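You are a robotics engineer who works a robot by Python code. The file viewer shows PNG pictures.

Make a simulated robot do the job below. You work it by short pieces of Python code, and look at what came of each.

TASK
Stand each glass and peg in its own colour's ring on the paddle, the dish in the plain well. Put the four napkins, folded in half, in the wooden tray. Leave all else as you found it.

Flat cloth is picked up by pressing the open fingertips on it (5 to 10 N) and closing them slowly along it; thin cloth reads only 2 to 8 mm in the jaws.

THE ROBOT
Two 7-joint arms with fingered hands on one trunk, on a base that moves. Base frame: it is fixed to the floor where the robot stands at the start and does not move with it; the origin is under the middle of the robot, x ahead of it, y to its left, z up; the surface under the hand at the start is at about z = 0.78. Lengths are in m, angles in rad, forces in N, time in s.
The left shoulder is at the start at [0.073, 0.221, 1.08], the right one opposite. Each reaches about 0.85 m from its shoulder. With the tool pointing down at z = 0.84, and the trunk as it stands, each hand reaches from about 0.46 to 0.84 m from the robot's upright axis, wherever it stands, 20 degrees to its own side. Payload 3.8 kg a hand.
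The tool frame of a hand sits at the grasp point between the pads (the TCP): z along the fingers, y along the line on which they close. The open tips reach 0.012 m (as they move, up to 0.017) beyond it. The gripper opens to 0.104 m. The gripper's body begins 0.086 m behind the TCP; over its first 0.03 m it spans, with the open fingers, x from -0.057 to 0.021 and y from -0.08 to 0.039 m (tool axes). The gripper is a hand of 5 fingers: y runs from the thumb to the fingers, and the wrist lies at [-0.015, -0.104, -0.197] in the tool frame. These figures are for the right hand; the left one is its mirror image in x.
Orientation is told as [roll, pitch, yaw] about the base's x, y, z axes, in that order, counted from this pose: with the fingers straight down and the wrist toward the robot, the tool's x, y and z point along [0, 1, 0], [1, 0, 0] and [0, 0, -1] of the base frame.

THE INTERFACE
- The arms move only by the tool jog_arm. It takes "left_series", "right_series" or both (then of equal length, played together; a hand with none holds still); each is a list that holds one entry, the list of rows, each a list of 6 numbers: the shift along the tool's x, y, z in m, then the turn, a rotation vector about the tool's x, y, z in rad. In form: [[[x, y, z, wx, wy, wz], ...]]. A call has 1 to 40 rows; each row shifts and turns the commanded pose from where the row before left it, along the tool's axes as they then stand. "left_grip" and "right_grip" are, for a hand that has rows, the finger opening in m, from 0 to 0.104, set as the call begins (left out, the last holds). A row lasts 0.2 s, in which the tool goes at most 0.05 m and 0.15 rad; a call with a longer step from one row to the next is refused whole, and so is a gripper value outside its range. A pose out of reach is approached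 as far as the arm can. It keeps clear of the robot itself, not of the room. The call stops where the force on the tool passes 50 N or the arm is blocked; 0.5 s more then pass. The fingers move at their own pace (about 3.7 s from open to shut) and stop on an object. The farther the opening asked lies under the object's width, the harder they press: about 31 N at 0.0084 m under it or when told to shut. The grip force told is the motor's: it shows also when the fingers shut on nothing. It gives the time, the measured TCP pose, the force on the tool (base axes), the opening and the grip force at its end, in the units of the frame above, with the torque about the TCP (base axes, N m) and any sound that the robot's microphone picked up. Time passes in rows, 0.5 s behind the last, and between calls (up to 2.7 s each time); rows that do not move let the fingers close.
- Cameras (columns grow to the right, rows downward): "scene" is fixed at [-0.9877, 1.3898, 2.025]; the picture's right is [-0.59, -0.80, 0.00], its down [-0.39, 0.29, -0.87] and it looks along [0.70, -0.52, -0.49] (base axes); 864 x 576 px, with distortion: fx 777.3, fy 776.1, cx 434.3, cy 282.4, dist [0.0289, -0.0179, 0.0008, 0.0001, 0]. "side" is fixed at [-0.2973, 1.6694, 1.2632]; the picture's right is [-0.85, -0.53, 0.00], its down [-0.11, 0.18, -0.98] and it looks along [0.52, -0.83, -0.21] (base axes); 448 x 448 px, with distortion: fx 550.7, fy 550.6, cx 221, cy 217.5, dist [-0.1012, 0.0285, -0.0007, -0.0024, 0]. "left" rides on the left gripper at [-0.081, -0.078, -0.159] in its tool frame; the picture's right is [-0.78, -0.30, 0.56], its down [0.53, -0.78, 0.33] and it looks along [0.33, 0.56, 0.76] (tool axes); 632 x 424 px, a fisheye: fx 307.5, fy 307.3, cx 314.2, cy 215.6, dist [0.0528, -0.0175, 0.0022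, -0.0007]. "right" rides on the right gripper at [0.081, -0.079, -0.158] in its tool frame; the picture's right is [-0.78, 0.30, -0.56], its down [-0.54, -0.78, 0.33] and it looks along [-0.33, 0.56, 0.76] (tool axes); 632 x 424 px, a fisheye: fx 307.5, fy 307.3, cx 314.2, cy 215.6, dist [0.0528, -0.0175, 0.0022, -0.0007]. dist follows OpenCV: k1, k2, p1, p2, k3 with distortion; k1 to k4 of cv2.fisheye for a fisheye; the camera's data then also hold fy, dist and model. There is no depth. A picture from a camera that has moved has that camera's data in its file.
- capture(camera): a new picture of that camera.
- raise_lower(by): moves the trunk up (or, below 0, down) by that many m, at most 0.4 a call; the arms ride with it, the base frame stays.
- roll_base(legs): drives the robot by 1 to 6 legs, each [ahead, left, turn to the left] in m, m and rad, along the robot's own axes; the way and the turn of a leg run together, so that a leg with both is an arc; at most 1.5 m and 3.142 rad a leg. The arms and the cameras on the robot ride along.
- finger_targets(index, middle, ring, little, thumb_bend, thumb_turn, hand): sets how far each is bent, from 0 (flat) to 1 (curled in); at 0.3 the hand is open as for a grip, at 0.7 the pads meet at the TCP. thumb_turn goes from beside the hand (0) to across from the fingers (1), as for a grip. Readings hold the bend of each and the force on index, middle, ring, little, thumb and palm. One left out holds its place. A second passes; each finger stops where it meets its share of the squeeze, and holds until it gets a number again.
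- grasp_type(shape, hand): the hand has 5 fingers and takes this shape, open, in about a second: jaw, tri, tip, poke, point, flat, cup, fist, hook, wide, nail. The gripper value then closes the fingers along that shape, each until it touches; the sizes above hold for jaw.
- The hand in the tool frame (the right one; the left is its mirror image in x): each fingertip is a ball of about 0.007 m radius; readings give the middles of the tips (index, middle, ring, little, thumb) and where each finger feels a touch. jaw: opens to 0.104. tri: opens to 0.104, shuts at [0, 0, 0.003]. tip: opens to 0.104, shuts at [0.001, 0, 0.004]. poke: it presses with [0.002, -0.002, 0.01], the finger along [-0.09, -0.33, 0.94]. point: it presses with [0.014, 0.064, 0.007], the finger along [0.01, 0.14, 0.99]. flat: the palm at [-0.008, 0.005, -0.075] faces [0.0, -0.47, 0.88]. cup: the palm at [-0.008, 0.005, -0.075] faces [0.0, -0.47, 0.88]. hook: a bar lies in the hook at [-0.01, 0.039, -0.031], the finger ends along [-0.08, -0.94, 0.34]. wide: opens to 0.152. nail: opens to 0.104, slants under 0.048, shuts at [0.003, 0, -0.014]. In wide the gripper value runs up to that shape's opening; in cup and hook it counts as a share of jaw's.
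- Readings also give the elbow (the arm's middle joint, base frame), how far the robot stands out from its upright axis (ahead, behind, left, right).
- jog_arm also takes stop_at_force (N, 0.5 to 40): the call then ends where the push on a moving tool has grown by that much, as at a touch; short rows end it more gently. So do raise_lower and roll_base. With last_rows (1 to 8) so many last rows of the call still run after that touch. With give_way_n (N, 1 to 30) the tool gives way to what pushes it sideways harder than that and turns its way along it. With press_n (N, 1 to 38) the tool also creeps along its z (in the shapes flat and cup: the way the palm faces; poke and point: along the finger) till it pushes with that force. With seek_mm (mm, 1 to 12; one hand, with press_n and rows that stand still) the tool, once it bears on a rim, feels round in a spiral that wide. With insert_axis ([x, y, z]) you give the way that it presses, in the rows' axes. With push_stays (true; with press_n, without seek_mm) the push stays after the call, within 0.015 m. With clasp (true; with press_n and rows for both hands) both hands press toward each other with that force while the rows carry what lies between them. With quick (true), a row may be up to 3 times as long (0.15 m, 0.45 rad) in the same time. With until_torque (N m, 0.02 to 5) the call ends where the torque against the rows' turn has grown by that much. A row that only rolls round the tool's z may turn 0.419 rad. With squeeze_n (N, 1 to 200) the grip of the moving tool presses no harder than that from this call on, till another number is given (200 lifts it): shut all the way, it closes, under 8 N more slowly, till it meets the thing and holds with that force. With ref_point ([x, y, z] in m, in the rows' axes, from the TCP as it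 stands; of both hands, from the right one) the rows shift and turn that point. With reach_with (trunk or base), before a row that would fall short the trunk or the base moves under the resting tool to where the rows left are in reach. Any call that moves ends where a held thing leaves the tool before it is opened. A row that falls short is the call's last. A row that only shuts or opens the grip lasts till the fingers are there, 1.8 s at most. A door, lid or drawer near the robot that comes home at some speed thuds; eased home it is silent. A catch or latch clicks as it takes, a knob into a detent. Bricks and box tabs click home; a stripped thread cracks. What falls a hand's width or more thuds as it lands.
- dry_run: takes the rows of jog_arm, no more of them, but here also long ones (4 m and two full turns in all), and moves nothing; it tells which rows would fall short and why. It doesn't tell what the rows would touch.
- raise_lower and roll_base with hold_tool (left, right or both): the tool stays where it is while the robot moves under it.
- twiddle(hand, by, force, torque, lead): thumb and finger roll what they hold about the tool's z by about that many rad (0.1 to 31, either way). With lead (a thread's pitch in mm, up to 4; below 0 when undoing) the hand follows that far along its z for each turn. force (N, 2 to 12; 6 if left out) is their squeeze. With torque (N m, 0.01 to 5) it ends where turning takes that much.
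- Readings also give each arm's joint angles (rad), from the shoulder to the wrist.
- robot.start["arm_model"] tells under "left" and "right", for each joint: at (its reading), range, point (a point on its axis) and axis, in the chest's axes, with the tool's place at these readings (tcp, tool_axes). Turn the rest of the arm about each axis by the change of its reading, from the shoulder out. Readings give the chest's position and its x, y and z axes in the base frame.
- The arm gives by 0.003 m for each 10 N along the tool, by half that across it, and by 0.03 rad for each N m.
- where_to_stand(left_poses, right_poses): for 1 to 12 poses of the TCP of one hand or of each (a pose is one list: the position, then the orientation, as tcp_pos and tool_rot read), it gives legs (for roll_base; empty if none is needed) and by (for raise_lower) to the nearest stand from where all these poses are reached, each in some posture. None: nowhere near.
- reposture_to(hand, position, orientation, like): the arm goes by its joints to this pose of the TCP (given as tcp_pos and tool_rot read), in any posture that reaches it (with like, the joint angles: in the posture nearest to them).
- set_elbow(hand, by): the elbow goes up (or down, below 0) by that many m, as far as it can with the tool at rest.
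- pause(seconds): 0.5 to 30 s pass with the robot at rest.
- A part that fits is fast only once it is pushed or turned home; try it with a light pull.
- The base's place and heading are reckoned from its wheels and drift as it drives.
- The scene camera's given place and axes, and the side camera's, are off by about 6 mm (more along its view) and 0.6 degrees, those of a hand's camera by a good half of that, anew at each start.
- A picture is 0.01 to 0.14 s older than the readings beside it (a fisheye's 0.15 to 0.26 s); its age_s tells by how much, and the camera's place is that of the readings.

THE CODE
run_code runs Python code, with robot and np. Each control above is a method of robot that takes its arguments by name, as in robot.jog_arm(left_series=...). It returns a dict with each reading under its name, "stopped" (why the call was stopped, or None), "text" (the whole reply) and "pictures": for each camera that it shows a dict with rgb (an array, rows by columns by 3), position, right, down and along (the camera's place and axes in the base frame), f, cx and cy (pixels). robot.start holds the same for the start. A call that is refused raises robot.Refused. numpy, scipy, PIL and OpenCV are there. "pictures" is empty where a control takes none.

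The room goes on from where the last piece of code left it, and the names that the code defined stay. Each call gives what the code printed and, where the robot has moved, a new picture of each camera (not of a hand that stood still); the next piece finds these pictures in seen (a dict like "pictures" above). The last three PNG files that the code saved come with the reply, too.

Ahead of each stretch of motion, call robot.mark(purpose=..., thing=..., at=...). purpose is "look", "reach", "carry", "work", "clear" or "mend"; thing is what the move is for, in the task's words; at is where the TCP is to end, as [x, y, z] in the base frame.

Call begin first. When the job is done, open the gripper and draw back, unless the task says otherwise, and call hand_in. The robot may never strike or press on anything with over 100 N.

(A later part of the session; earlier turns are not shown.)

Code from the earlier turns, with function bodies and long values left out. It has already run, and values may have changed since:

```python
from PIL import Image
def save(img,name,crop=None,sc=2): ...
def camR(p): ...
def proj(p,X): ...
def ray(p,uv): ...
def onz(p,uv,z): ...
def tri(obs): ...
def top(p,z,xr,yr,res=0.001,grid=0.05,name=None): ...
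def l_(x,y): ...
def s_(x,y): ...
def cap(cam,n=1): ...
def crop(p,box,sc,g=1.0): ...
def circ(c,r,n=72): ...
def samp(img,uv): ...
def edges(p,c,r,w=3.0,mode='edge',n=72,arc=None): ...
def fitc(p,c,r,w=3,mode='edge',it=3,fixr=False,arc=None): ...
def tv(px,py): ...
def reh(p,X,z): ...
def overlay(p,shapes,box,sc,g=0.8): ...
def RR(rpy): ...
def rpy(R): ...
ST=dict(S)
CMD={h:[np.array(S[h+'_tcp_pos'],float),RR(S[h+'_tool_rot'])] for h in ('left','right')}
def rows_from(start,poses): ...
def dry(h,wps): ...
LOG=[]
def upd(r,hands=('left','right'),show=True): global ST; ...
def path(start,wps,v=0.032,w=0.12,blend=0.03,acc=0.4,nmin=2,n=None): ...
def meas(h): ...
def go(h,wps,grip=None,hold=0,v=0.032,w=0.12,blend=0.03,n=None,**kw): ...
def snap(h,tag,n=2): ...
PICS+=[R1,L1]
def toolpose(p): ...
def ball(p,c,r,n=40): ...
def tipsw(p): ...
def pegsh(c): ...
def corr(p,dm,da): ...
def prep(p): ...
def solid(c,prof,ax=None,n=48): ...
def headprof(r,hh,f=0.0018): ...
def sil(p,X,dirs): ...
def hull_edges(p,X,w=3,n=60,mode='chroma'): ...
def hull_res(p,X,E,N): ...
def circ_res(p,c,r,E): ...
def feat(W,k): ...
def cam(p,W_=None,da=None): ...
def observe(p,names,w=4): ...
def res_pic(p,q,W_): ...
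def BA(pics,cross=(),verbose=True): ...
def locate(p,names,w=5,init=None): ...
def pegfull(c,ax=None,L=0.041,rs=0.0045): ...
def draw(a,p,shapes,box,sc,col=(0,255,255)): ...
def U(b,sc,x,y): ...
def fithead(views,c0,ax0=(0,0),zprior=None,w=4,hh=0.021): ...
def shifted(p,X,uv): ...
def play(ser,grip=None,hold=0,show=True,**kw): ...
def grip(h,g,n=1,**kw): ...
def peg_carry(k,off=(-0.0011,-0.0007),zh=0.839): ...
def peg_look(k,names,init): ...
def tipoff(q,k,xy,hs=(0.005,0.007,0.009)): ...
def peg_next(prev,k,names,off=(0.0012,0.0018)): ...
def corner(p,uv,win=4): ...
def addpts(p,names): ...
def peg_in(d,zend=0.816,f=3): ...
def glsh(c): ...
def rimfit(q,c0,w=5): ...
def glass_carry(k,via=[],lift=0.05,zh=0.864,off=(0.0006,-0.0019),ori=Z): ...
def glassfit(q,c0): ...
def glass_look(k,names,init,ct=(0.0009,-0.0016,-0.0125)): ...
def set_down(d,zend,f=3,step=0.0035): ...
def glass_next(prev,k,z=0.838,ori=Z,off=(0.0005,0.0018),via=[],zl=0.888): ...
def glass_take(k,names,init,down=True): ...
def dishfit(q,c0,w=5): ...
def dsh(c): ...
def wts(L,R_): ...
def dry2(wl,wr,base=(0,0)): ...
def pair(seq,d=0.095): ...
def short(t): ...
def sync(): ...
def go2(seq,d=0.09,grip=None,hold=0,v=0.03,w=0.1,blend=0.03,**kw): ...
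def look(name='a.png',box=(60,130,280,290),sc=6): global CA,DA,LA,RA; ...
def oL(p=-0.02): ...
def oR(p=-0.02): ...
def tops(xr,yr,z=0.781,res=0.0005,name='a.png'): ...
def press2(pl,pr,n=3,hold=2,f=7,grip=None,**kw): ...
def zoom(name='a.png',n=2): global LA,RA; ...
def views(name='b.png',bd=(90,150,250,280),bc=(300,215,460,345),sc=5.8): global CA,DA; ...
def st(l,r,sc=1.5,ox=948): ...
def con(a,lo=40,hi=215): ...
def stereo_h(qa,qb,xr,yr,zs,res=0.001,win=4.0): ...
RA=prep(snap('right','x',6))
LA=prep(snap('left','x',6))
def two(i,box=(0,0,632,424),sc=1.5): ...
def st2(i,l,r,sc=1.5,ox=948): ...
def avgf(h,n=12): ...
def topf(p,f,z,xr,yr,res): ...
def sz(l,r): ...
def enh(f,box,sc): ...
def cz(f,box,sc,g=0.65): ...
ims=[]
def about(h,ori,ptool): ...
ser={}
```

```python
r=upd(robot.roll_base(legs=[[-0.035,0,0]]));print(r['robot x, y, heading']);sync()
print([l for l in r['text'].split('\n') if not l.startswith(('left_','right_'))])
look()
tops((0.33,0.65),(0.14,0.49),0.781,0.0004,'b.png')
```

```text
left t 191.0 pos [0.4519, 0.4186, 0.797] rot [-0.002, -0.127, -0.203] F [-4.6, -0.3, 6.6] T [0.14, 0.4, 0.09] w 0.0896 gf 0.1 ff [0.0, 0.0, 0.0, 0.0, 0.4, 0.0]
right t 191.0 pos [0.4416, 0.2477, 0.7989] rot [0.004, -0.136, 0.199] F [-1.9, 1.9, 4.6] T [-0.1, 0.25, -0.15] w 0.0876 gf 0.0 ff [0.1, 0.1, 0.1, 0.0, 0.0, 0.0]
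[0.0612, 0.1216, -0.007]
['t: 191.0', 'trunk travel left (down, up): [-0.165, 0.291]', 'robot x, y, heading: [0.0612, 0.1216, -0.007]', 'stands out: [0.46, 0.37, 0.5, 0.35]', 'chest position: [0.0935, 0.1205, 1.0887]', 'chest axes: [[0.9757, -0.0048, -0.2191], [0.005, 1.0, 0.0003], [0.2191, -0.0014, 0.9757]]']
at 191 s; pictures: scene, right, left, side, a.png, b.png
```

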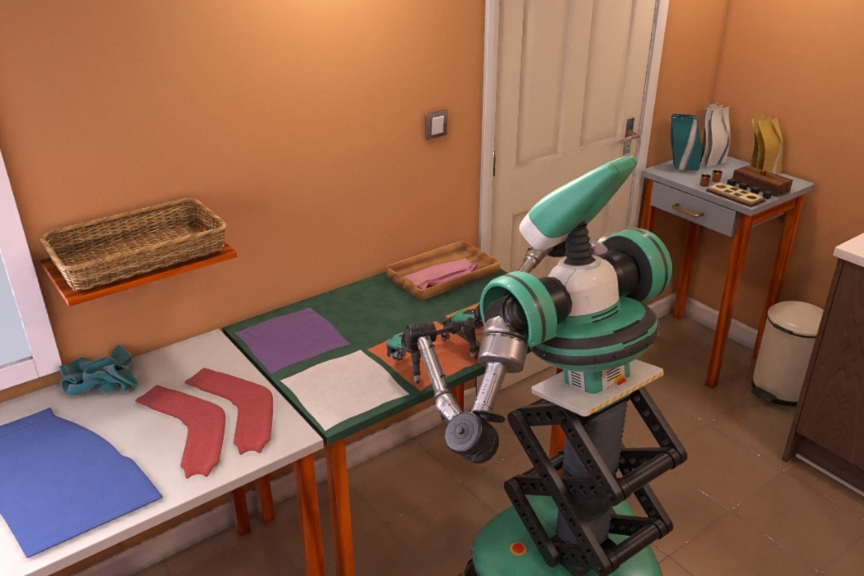

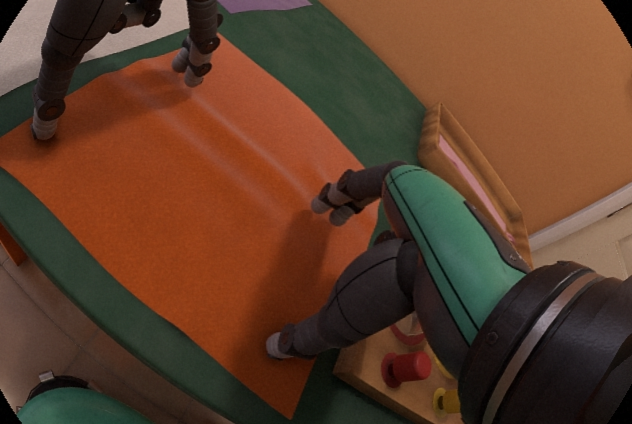

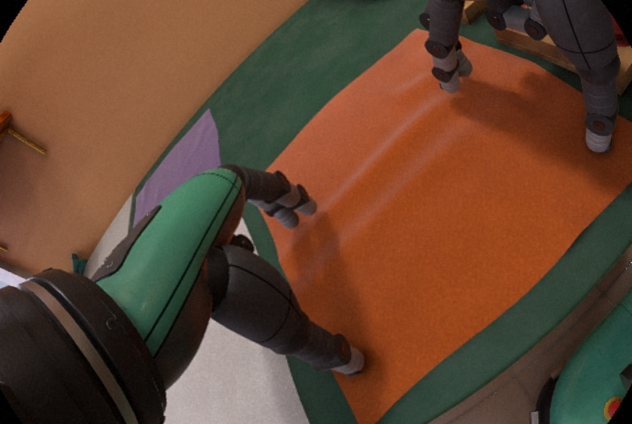

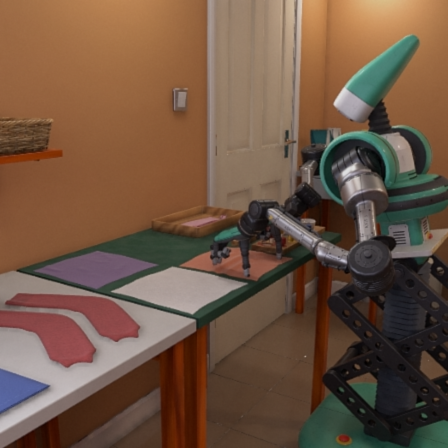

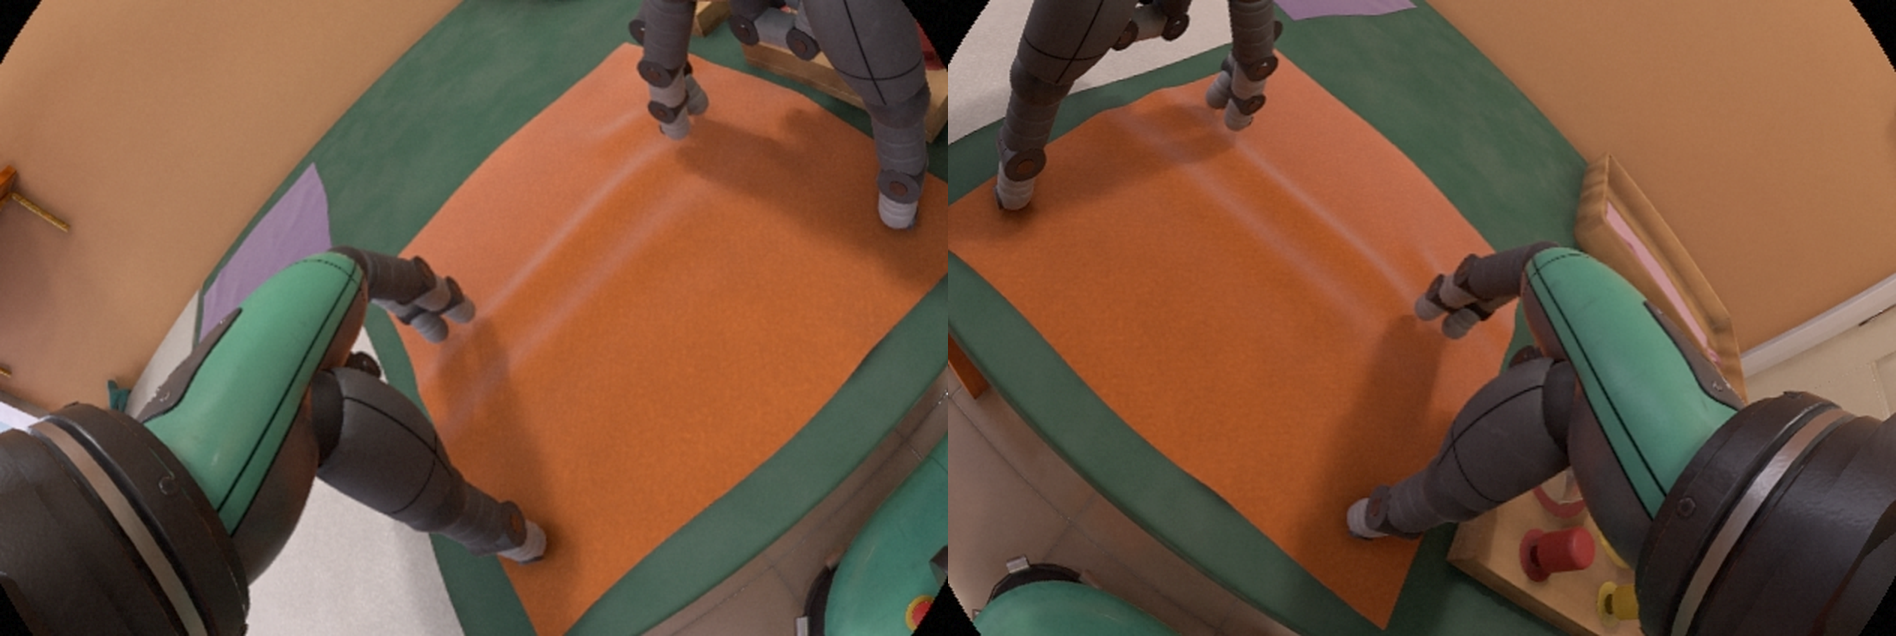

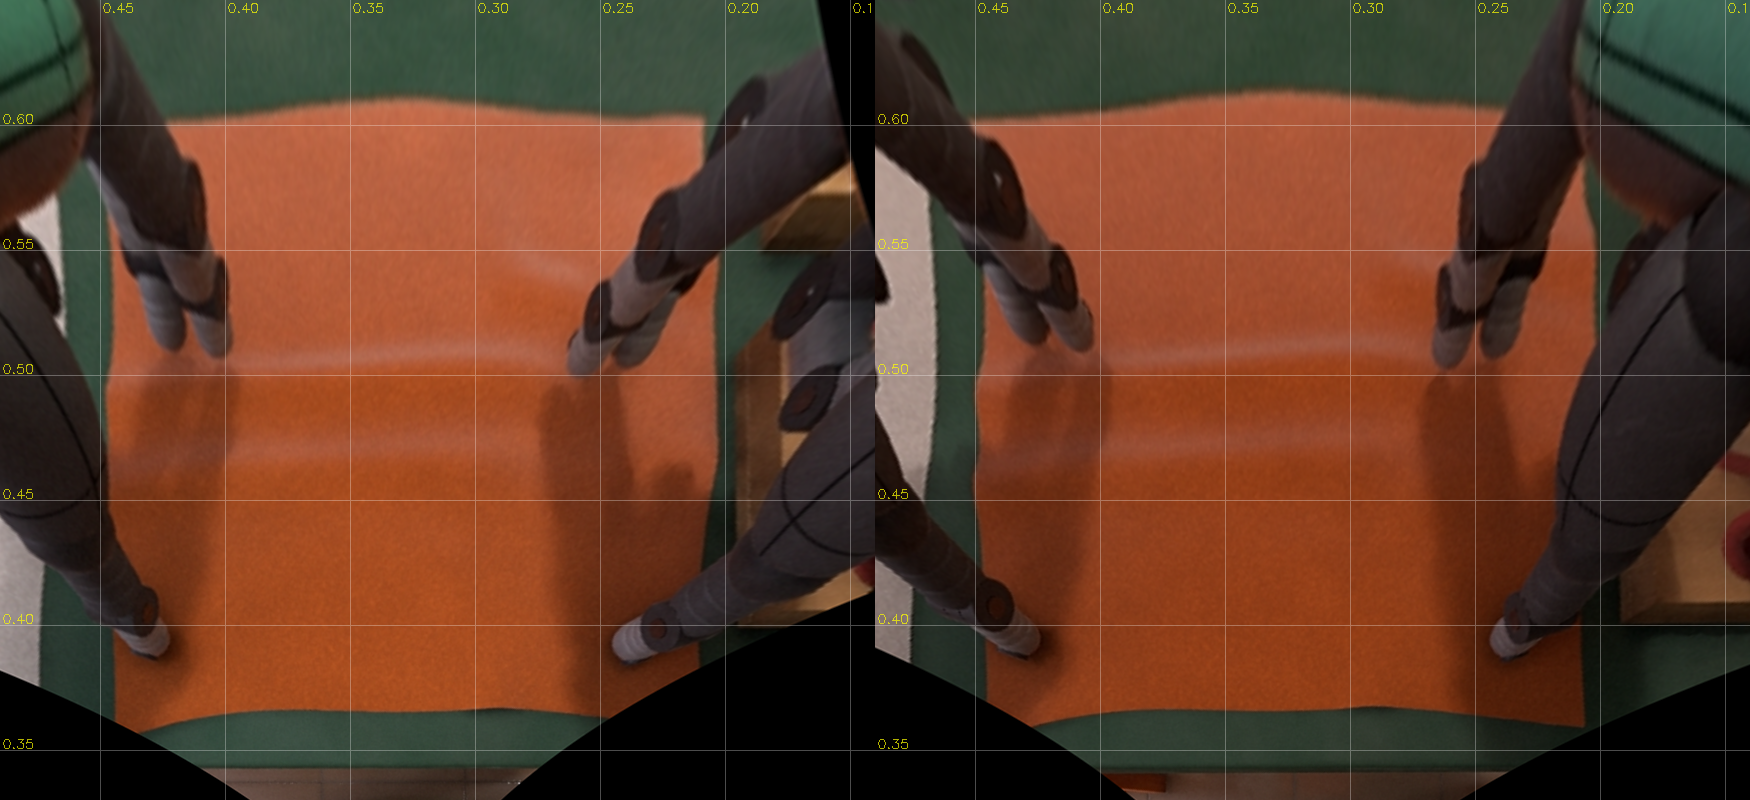

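```python
robot.mark(purpose='mend',thing='orange napkin',at=[0.495,0.335,0.793])
wl=[([0.458,0.42,0.812],oL(-0.10)),([0.49,0.421,0.813],oL(-0.03))];wr=[([0.448,0.249,0.813],oR(-0.10)),([0.492,0.249,0.813],oR(-0.03))]
r=go2((wl,wr),v=0.022,blend=0.01)
wl=[([0.493,0.421,0.7975],oL(-0.024))];wr=[([0.496,0.249,0.7975],oR(-0.02))]
r=play({'left':path(CMD['left'],wl,n=7),'right':path(CMD['right'],wr,n=7)},0.047,0)
r=play({'left':[],'right':[]},hold=4,press_n=6,push_stays=True)
look()
tops((0.33,0.65),(0.14,0.49),0.781,0.0004,'b.png')
```

```text
left t 192.9 pos [0.4911, 0.4217, 0.8122] rot [-0.004, -0.031, -0.201] F [-0.3, -0.9, 0.1] T [0.1, -0.03, 0.07] w 0.0876 gf 0.0 ff [0.1, 0.0, 0.0, 0.1, 0.0, 0.0]
right t 192.9 pos [0.493, 0.2491, 0.8124] rot [0.003, -0.028, 0.197] F [-0.3, 0.6, -0.3] T [-0.07, -0.07, -0.04] w 0.0893 gf 0.0 ff [0.0, 0.1, 0.0, 0.0, 0.1, 0.1]
   err mm [ 1.1  0.7 -0.8] rot [-0.004 -0.    -0.001]
   err mm [ 1.   0.1 -0.6] rot [ 0.003  0.003 -0.003]
left t 194.7 pos [0.4942, 0.4218, 0.797] rot [0.0, -0.023, -0.201] F [-0.3, -0.4, -0.1] T [0.05, -0.06, 0.04] w 0.0467 gf 0.0 ff [0.0, 0.0, 0.1, 0.0, 0.1, 0.0]
right t 194.7 pos [0.4968, 0.2492, 0.7973] rot [-0.003, -0.019, 0.197] F [-0.2, 0.3, 0.5] T [-0.05, 0.0, -0.02] w 0.047 gf 0.0 ff [0.0, 0.0, 0.0, 0.0, 0.0, 0.1]
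   err mm [ 1.2  0.8 -0.5] rot [ 0.     0.001 -0.001]
   err mm [ 0.8  0.2 -0.2] rot [-0.003  0.    -0.003]
left t 196.0 pos [0.4936, 0.4212, 0.7933] rot [0.002, -0.019, -0.202] F [0.3, 0.2, 6.3] T [0.08, 0.18, 0.02] w 0.047 gf 0.0 ff [0.0, 0.0, 0.1, 0.0, 2.9, 0.0]
right t 196.0 pos [0.4972, 0.2497, 0.7938] rot [-0.002, -0.016, 0.197] F [0.2, 0.6, 6.6] T [-0.13, 0.22, -0.04] w 0.0473 gf 0.2 ff [0.0, 0.1, 0.0, 0.0, 0.9, 0.1]
   err mm [0.5 0.2 1.8] rot [ 0.003  0.005 -0.002]
   err mm [1.1 0.7 1.8] rot [-0.003  0.004 -0.003]
at 196 s; pictures: scene, right, left, side, a.png, b.png
```

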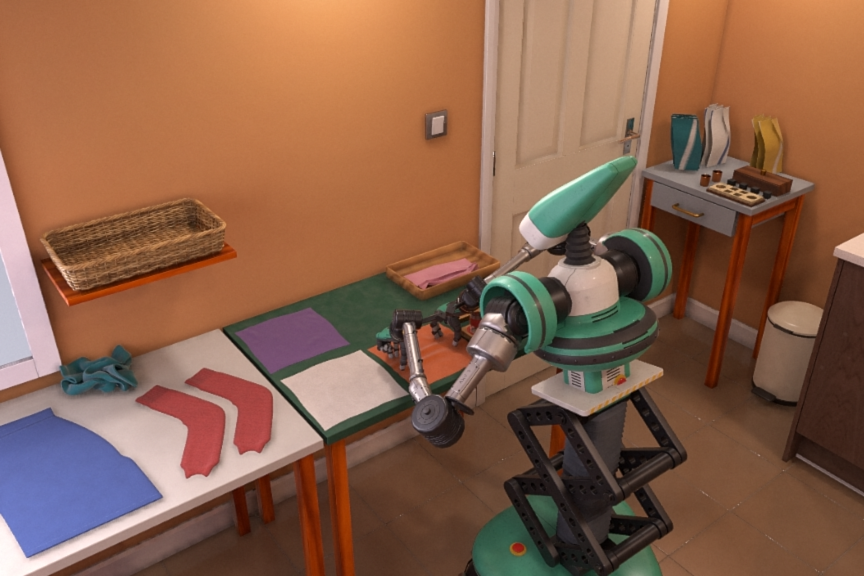

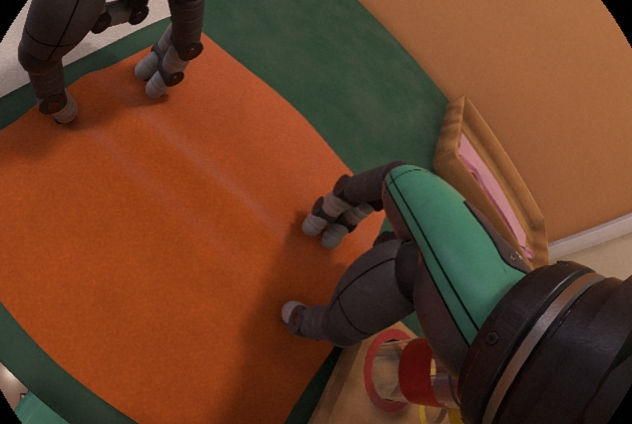

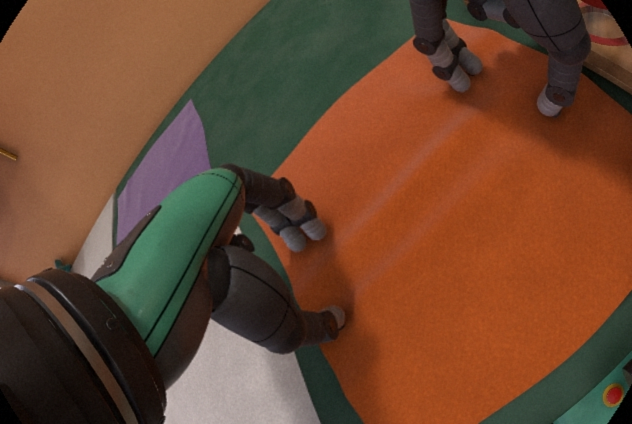

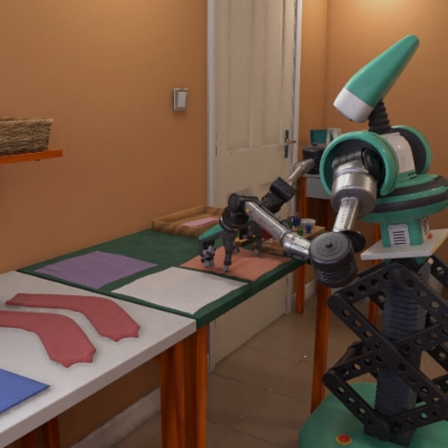

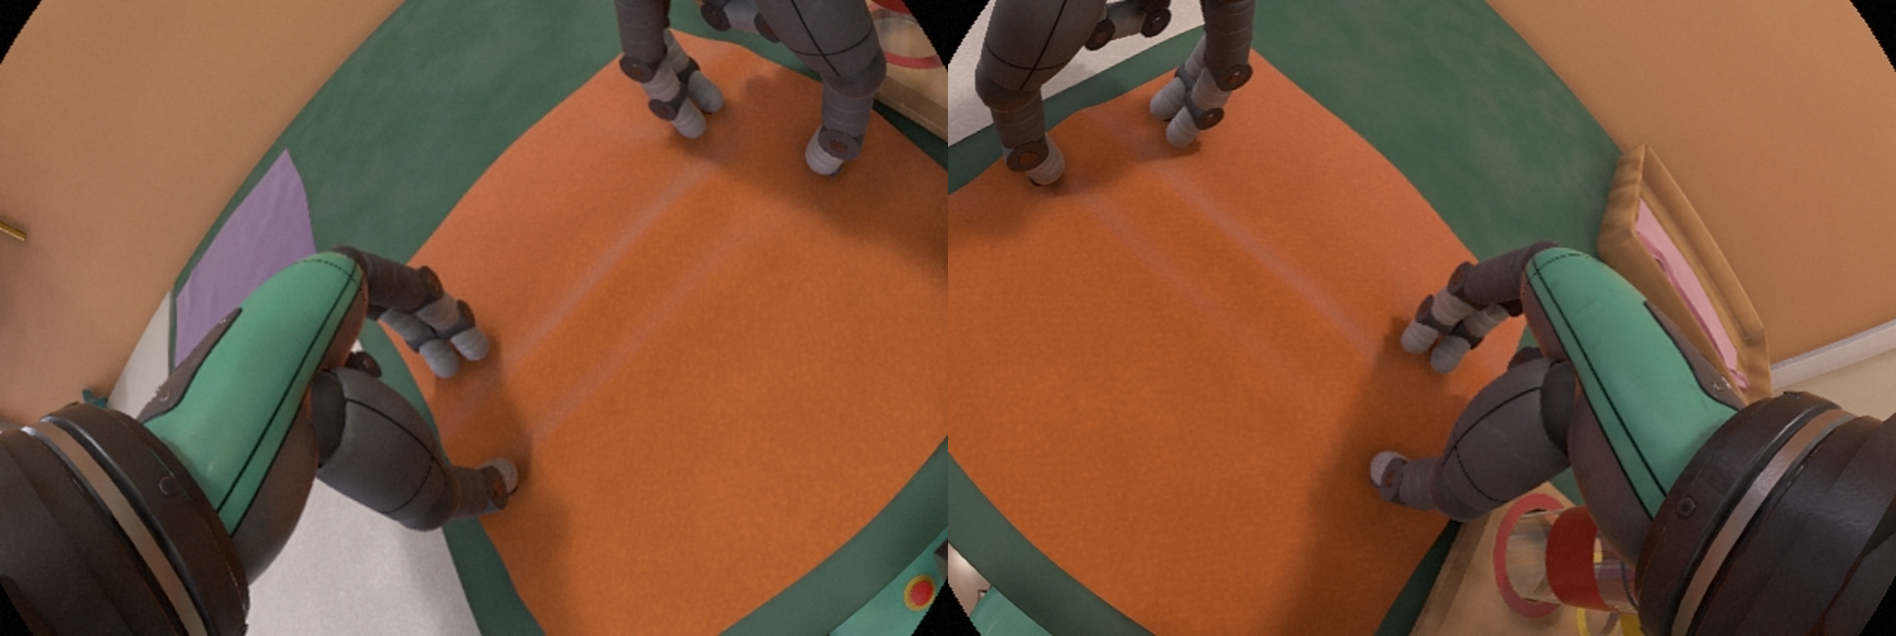

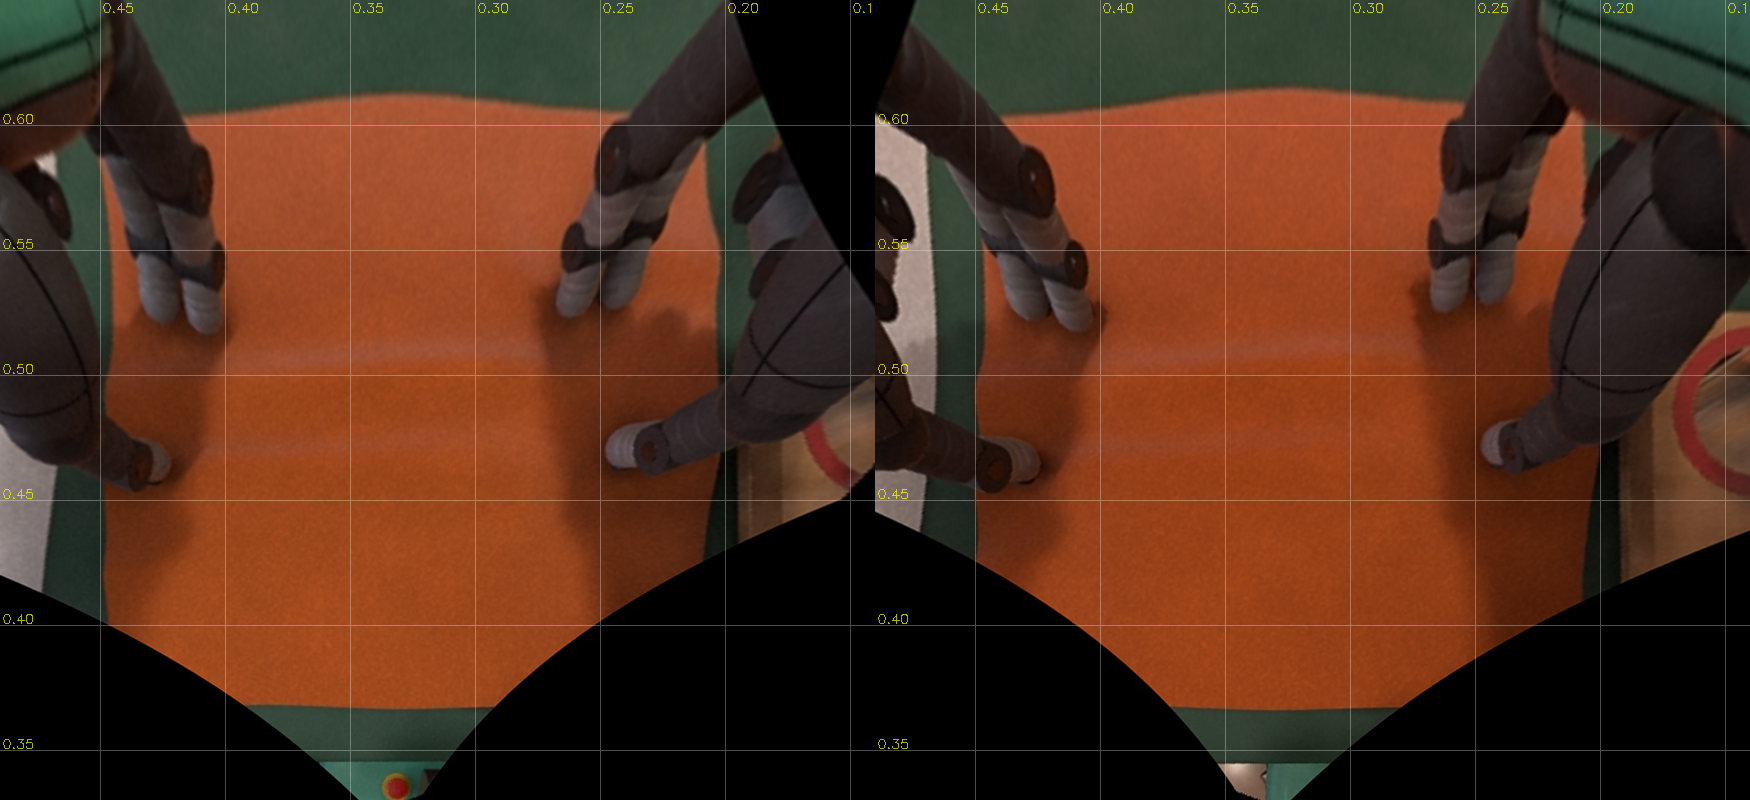

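```python
for e in LOG[-27:-21]:
    print(e.get('t'),[ (np.round(e[h+'_tcp_pos'],4).tolist(),e[h+'_tool_rot'][1],e[h+'_force'],e[h+'_torque'][:2],e[h+'_grip_width']) for h in ('left','right') if h+'_tcp_pos' in e])
r=press2(oL(0.002),oR(0.004),n=1,hold=2,f=6,push_stays=True)
```

```text
132.3 [([0.7898, 0.4199, 0.8642], -0.001, [-0.5, 0.0, 0.4], [0.02, -0.06], 0.0499), ([0.7899, 0.24, 0.8645], 0.005, [0.1, 0.0, -0.2], [0.01, 0.01], 0.0499)]
134.0 [([0.791, 0.4152, 0.7945], -0.002, [-0.3, -0.3, 0.0], [0.06, -0.03], 0.0499), ([0.7877, 0.2348, 0.796], 0.001, [0.3, 1.1, 2.0], [-0.09, -0.06], 0.0499)]
135.4 [([0.791, 0.4141, 0.7929], -0.012, [0.4, -0.6, 7.2], [0.13, -0.23], 0.0502), ([0.7881, 0.2345, 0.7951], -0.007, [1.4, 0.3, 7.2], [-0.07, -0.27], 0.0499)]
136.9 [([0.7902, 0.414, 0.7935], -0.037, [-0.9, 0.4, 7.5], [0.04, 0.13], 0.0496), ([0.7869, 0.2343, 0.7952], -0.038, [0.8, 0.0, 6.3], [-0.08, 0.03], 0.0493)]
139.8 [([0.7924, 0.4138, 0.7946], -0.037, [4.2, -1.2, 7.3], [0.11, -0.14], 0.0113), ([0.7875, 0.2351, 0.7931], -0.038, [1.1, 1.5, 5.5], [-0.16, -0.06], 0.0)]
142.5 [([0.7909, 0.4135, 0.8177], -0.018, [-0.2, -0.5, 0.0], [0.09, -0.03], 0.0009), ([0.7872, 0.2349, 0.8213], -0.021, [0.2, 0.6, -0.3], [-0.07, 0.0], 0.0)]
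left t 197.0 pos [0.4943, 0.4212, 0.7933] rot [0.002, -0.005, -0.204] F [-0.2, 0.1, 6.5] T [0.02, -0.01, -0.05] w 0.0473 gf 0.0 ff [0.0, 0.1, 0.1, 0.0, 0.4, 0.0]
right t 197.0 pos [0.4975, 0.2494, 0.7937] rot [0.0, -0.003, 0.198] F [-0.1, -0.4, 6.2] T [-0.04, -0.22, -0.12] w 0.0473 gf 0.0 ff [0.0, 0.0, 0.0, 0.0, 0.0, 0.1]
   err mm [1.2 0.2 1.8] rot [ 0.001 -0.007 -0.004]
   err mm [1.4 0.4 1.8] rot [ 0.001 -0.007 -0.002]
   left tips [[-0.0083, 0.0301, 0.0041], [0.0092, 0.0303, 0.0037], [-0.0001, -0.0318, 0.0028]] touch [None, None, None, None, [-0.0043, -0.0355, 0.0115]]
   right tips [[0.0088, 0.0305, 0.0039], [-0.0094, 0.0302, 0.0036], [-0.0006, -0.0317, 0.0028]] touch None
at 197 s; pictures: scene, side
```

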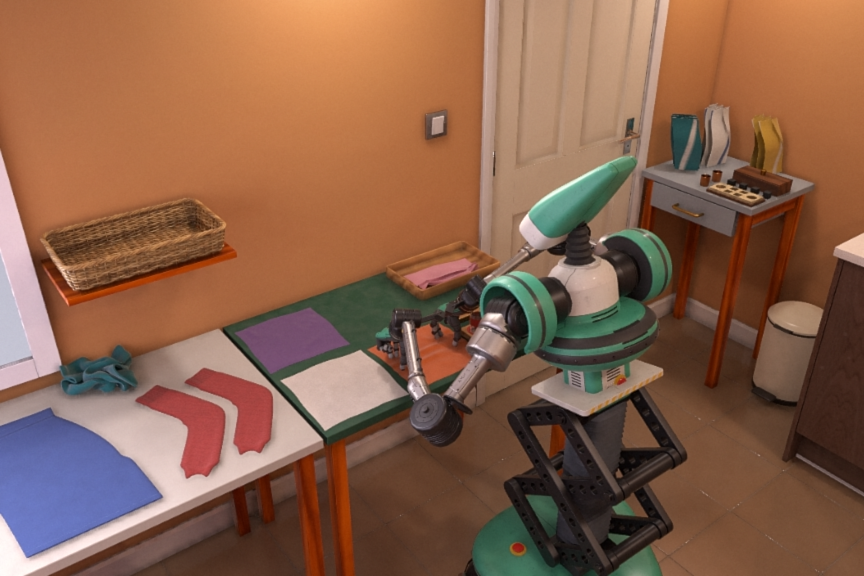

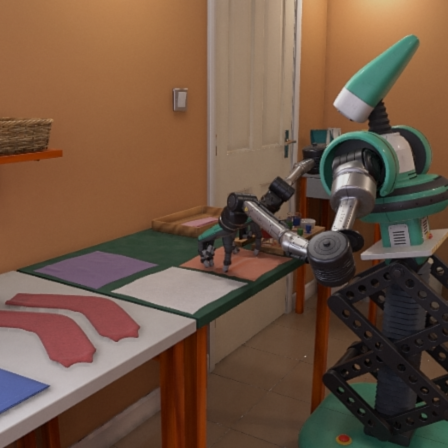

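```python
def stroke(pl,pr,dxl=0,dxr=0,hold=1,f=8,grip=None,**kw):
    ser={}
    for h,ps,o,dx in (('left',pl,oL,dxl),('right',pr,oR,dxr)):
        n=len(ps);ser[h]=[(CMD[h][0]+[dx*(i+1)/n,0,0],RR(o(p_))) for i,p_ in enumerate(ps)]
    r=play(ser,grip,hold,press_n=f,**kw)
    for h in ('left','right'): print('  ',h,'tips',[r[h+'_fingertips'][i] for i in (0,1,4)])
    return r
r=stroke([0.001,-0.002,-0.007,-0.013,-0.02],[-0.006,-0.01,-0.016,-0.023,-0.03],hold=1,f=8,grip=0.038,push_stays=True)
def check(xr,yr):
    look();tops(xr,yr,0.781,0.0004,'b.png')
    Image.fromarray(np.hstack([crop(LA,(450,10,600,160),6,0.7),crop(RA,(30,20,180,170),6,0.7)])).save('c.png')
check((0.33,0.65),(0.14,0.49))
```

```text
STOPPED: stopped in row 5 (left hand): the held thing left the tool; the commanded pose is now the measured one
left t 198.4 pos [0.4956, 0.4202, 0.7936] rot [0.002, -0.014, -0.201] F [0.2, -0.4, 3.9] T [0.04, -0.03, 0.04] w 0.0354 gf 0.0 ff [0.0, 0.0, 0.0, 0.1, 0.1, 0.0]
right t 198.4 pos [0.4989, 0.2495, 0.7931] rot [0.004, -0.03, 0.199] F [0.0, 0.5, 1.3] T [-0.05, 0.01, -0.03] w 0.0177 gf 4.6 ff [0.0, 0.1, 0.1, 0.0, 0.0, 0.0]
   err mm [ 2.5 -0.8  2.4] rot [-0.001 -0.016 -0.001]
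   err mm [2.8 0.5 2.4] rot [ 0.011 -0.033 -0.001]
   left tips [[-0.0092, 0.0261, 0.0039], [0.0084, 0.0261, 0.0047], [0.0011, -0.0256, 0.0036]]
   right tips [[0.0076, 0.0142, 0.0032], [-0.0091, 0.015, 0.003], [0.0001, -0.0119, 0.0021]]
at 199 s; pictures: scene, right, left, side, a.png, b.png, c.png
```

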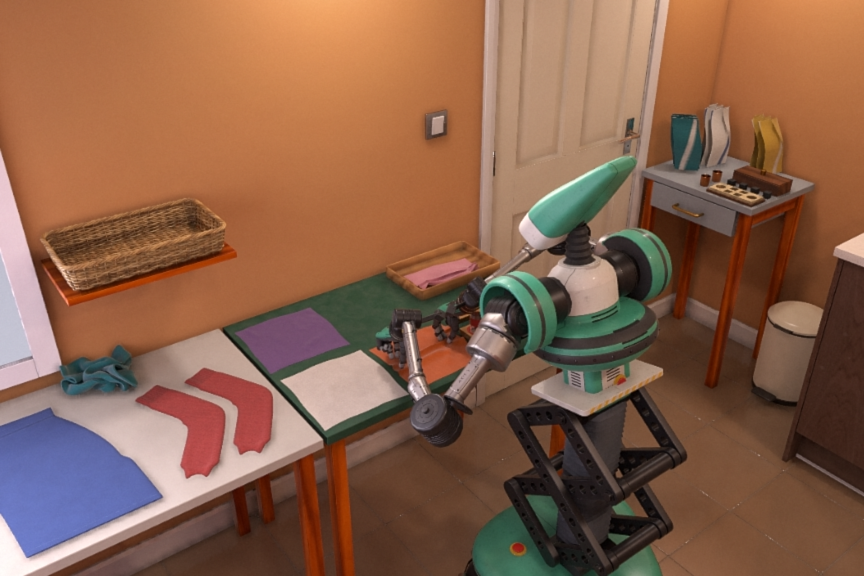

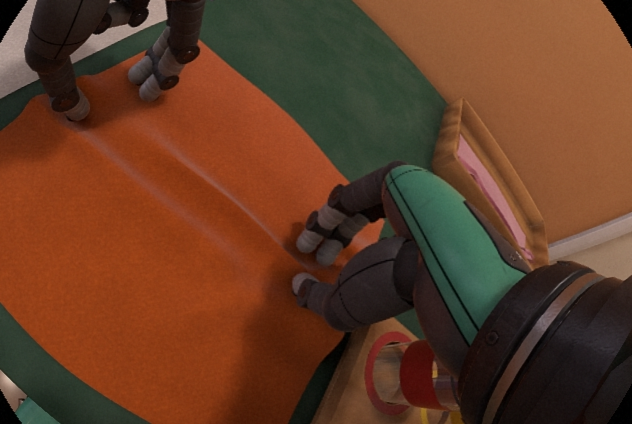

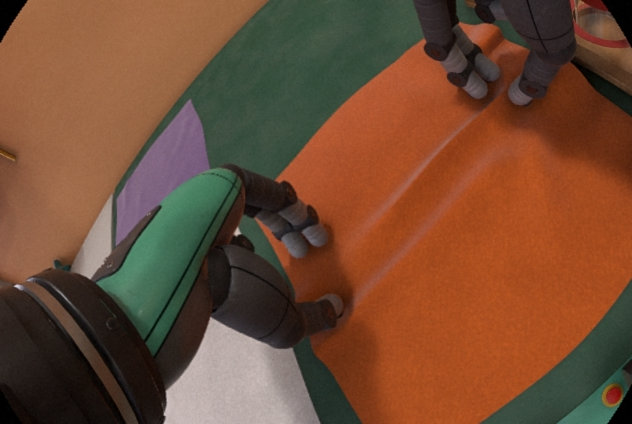

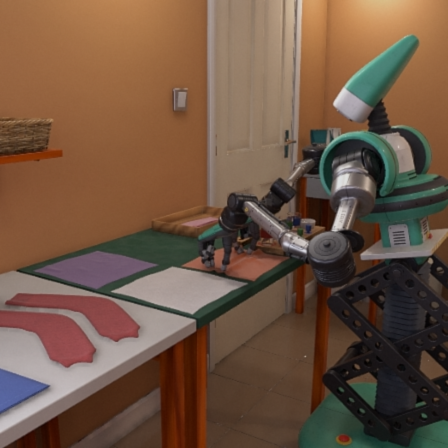

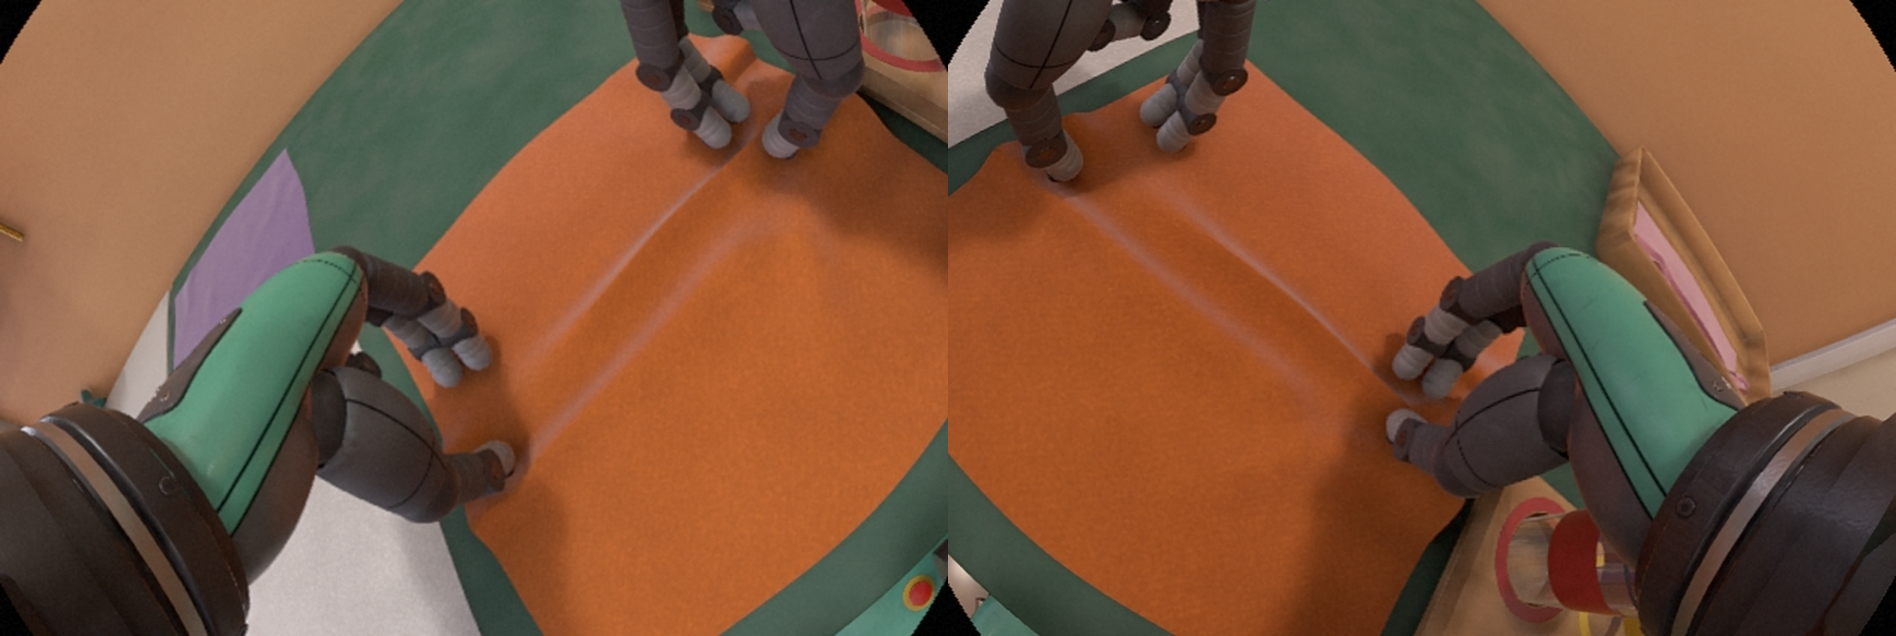

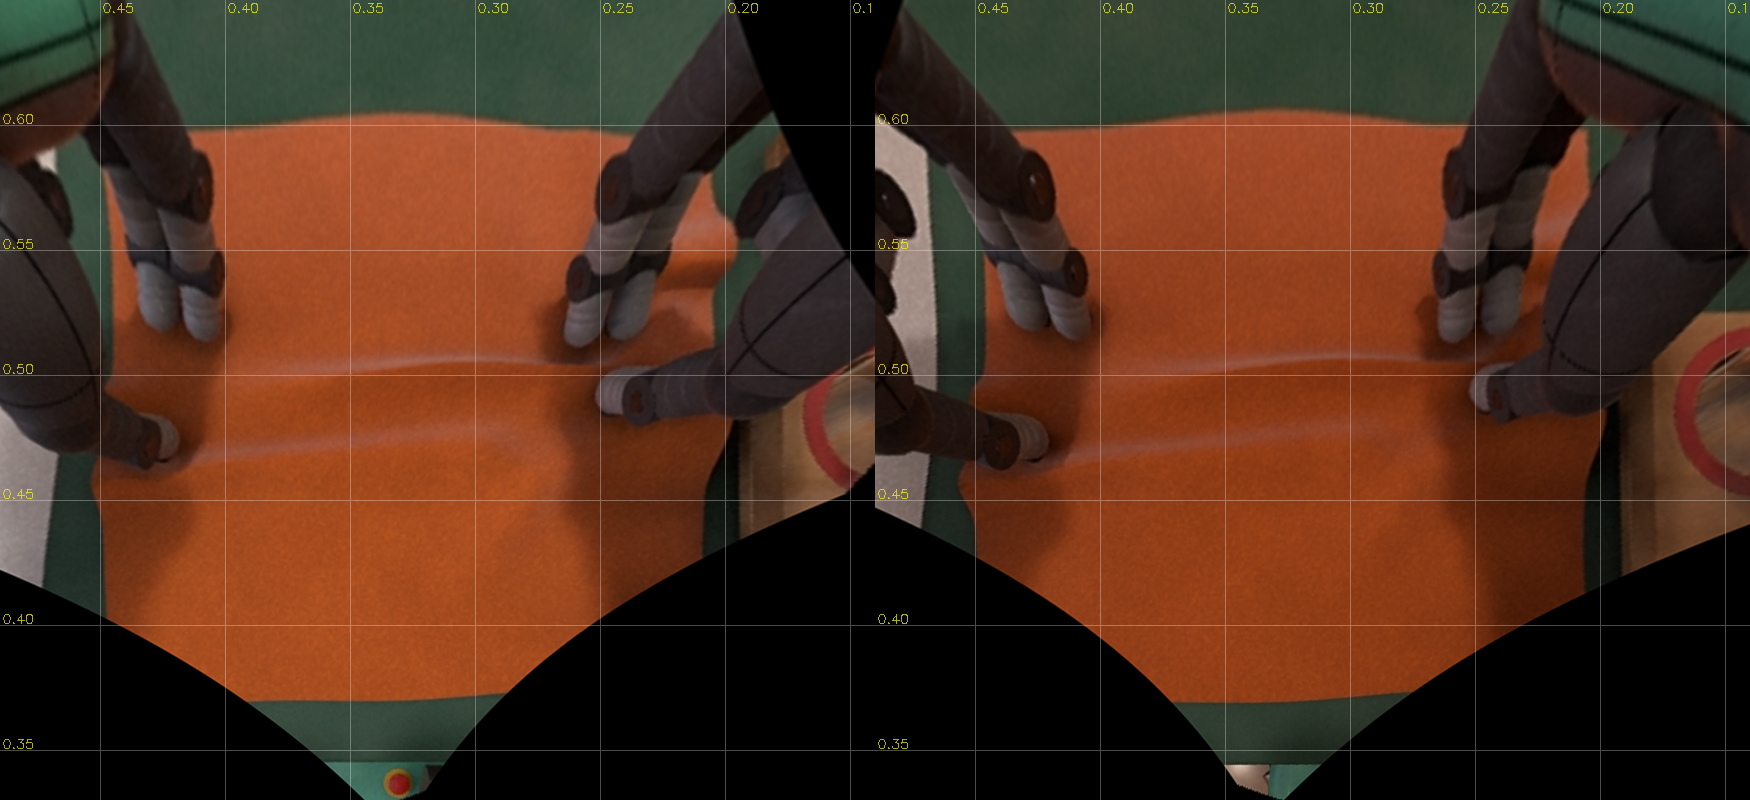

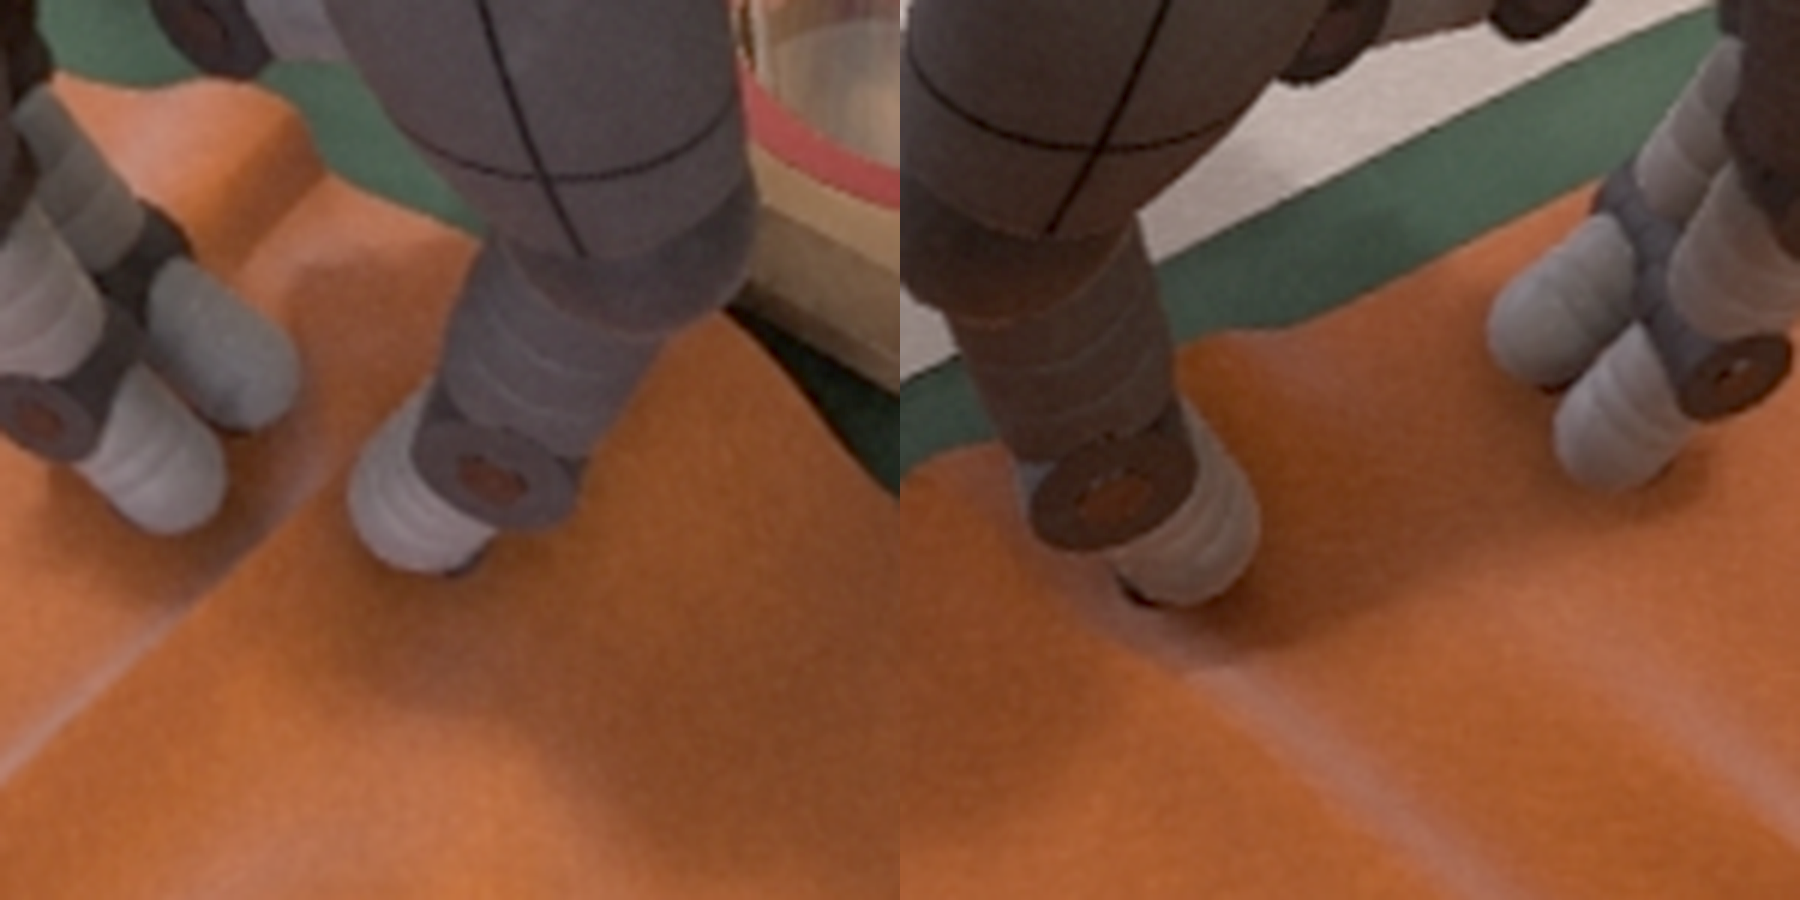

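```python
sync()
ser={}
for h,x,y,o in (('left',0.487,0.421,oL(-0.006)),('right',0.491,0.249,oR(-0.008))):
    up=path(CMD[h],[([CMD[h][0][0],y,0.807],o)],n=3)
    dn=path([up[-1][0],up[-1][1]],[([x,y,0.806],o),([x,y,0.797],o)],blend=0.004,n=8)
    ser[h]=up+dn
r=play(ser,0.082,0)
r=play({'left':[],'right':[]},hold=4,press_n=7,push_stays=True)
check((0.33,0.65),(0.14,0.49))
```

```text
left t 201.1 pos [0.4872, 0.4221, 0.7947] rot [0.002, -0.011, -0.203] F [0.0, -0.4, -0.2] T [0.04, -0.02, 0.03] w 0.0829 gf 0.0 ff [0.0, 0.0, 0.0, 0.1, 0.0, 0.0]
right t 201.1 pos [0.4916, 0.2501, 0.7964] rot [0.004, -0.004, 0.199] F [-0.1, 0.8, 0.1] T [-0.11, -0.02, -0.06] w 0.0798 gf 0.1 ff [0.1, 0.0, 0.1, 0.0, 0.0, 0.0]
   err mm [ 0.2  1.1 -2.3] rot [ 0.001 -0.005 -0.003]
   err mm [ 0.6  1.1 -0.6] rot [ 0.003  0.005 -0.001]
left t 202.4 pos [0.4869, 0.4214, 0.7927] rot [0.0, -0.014, -0.201] F [-0.4, 0.0, 6.8] T [0.1, -0.19, 0.06] w 0.0818 gf 0.1 ff [0.0, 0.0, 0.0, 0.0, 0.1, 0.0]
right t 202.4 pos [0.4912, 0.25, 0.793] rot [0.0, -0.012, 0.199] F [0.0, 1.1, 8.4] T [-0.16, -0.21, -0.07] w 0.0798 gf 0.0 ff [0.0, 0.1, 0.0, 0.0, 0.0, 0.1]
   err mm [-0.1  0.4  2.1] rot [-0.002 -0.008 -0.001]
   err mm [0.2 1.  2.1] rot [ 0.001 -0.004 -0.001]
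at 202 s; pictures: scene, right, left, side, a.png, b.png, c.png
```

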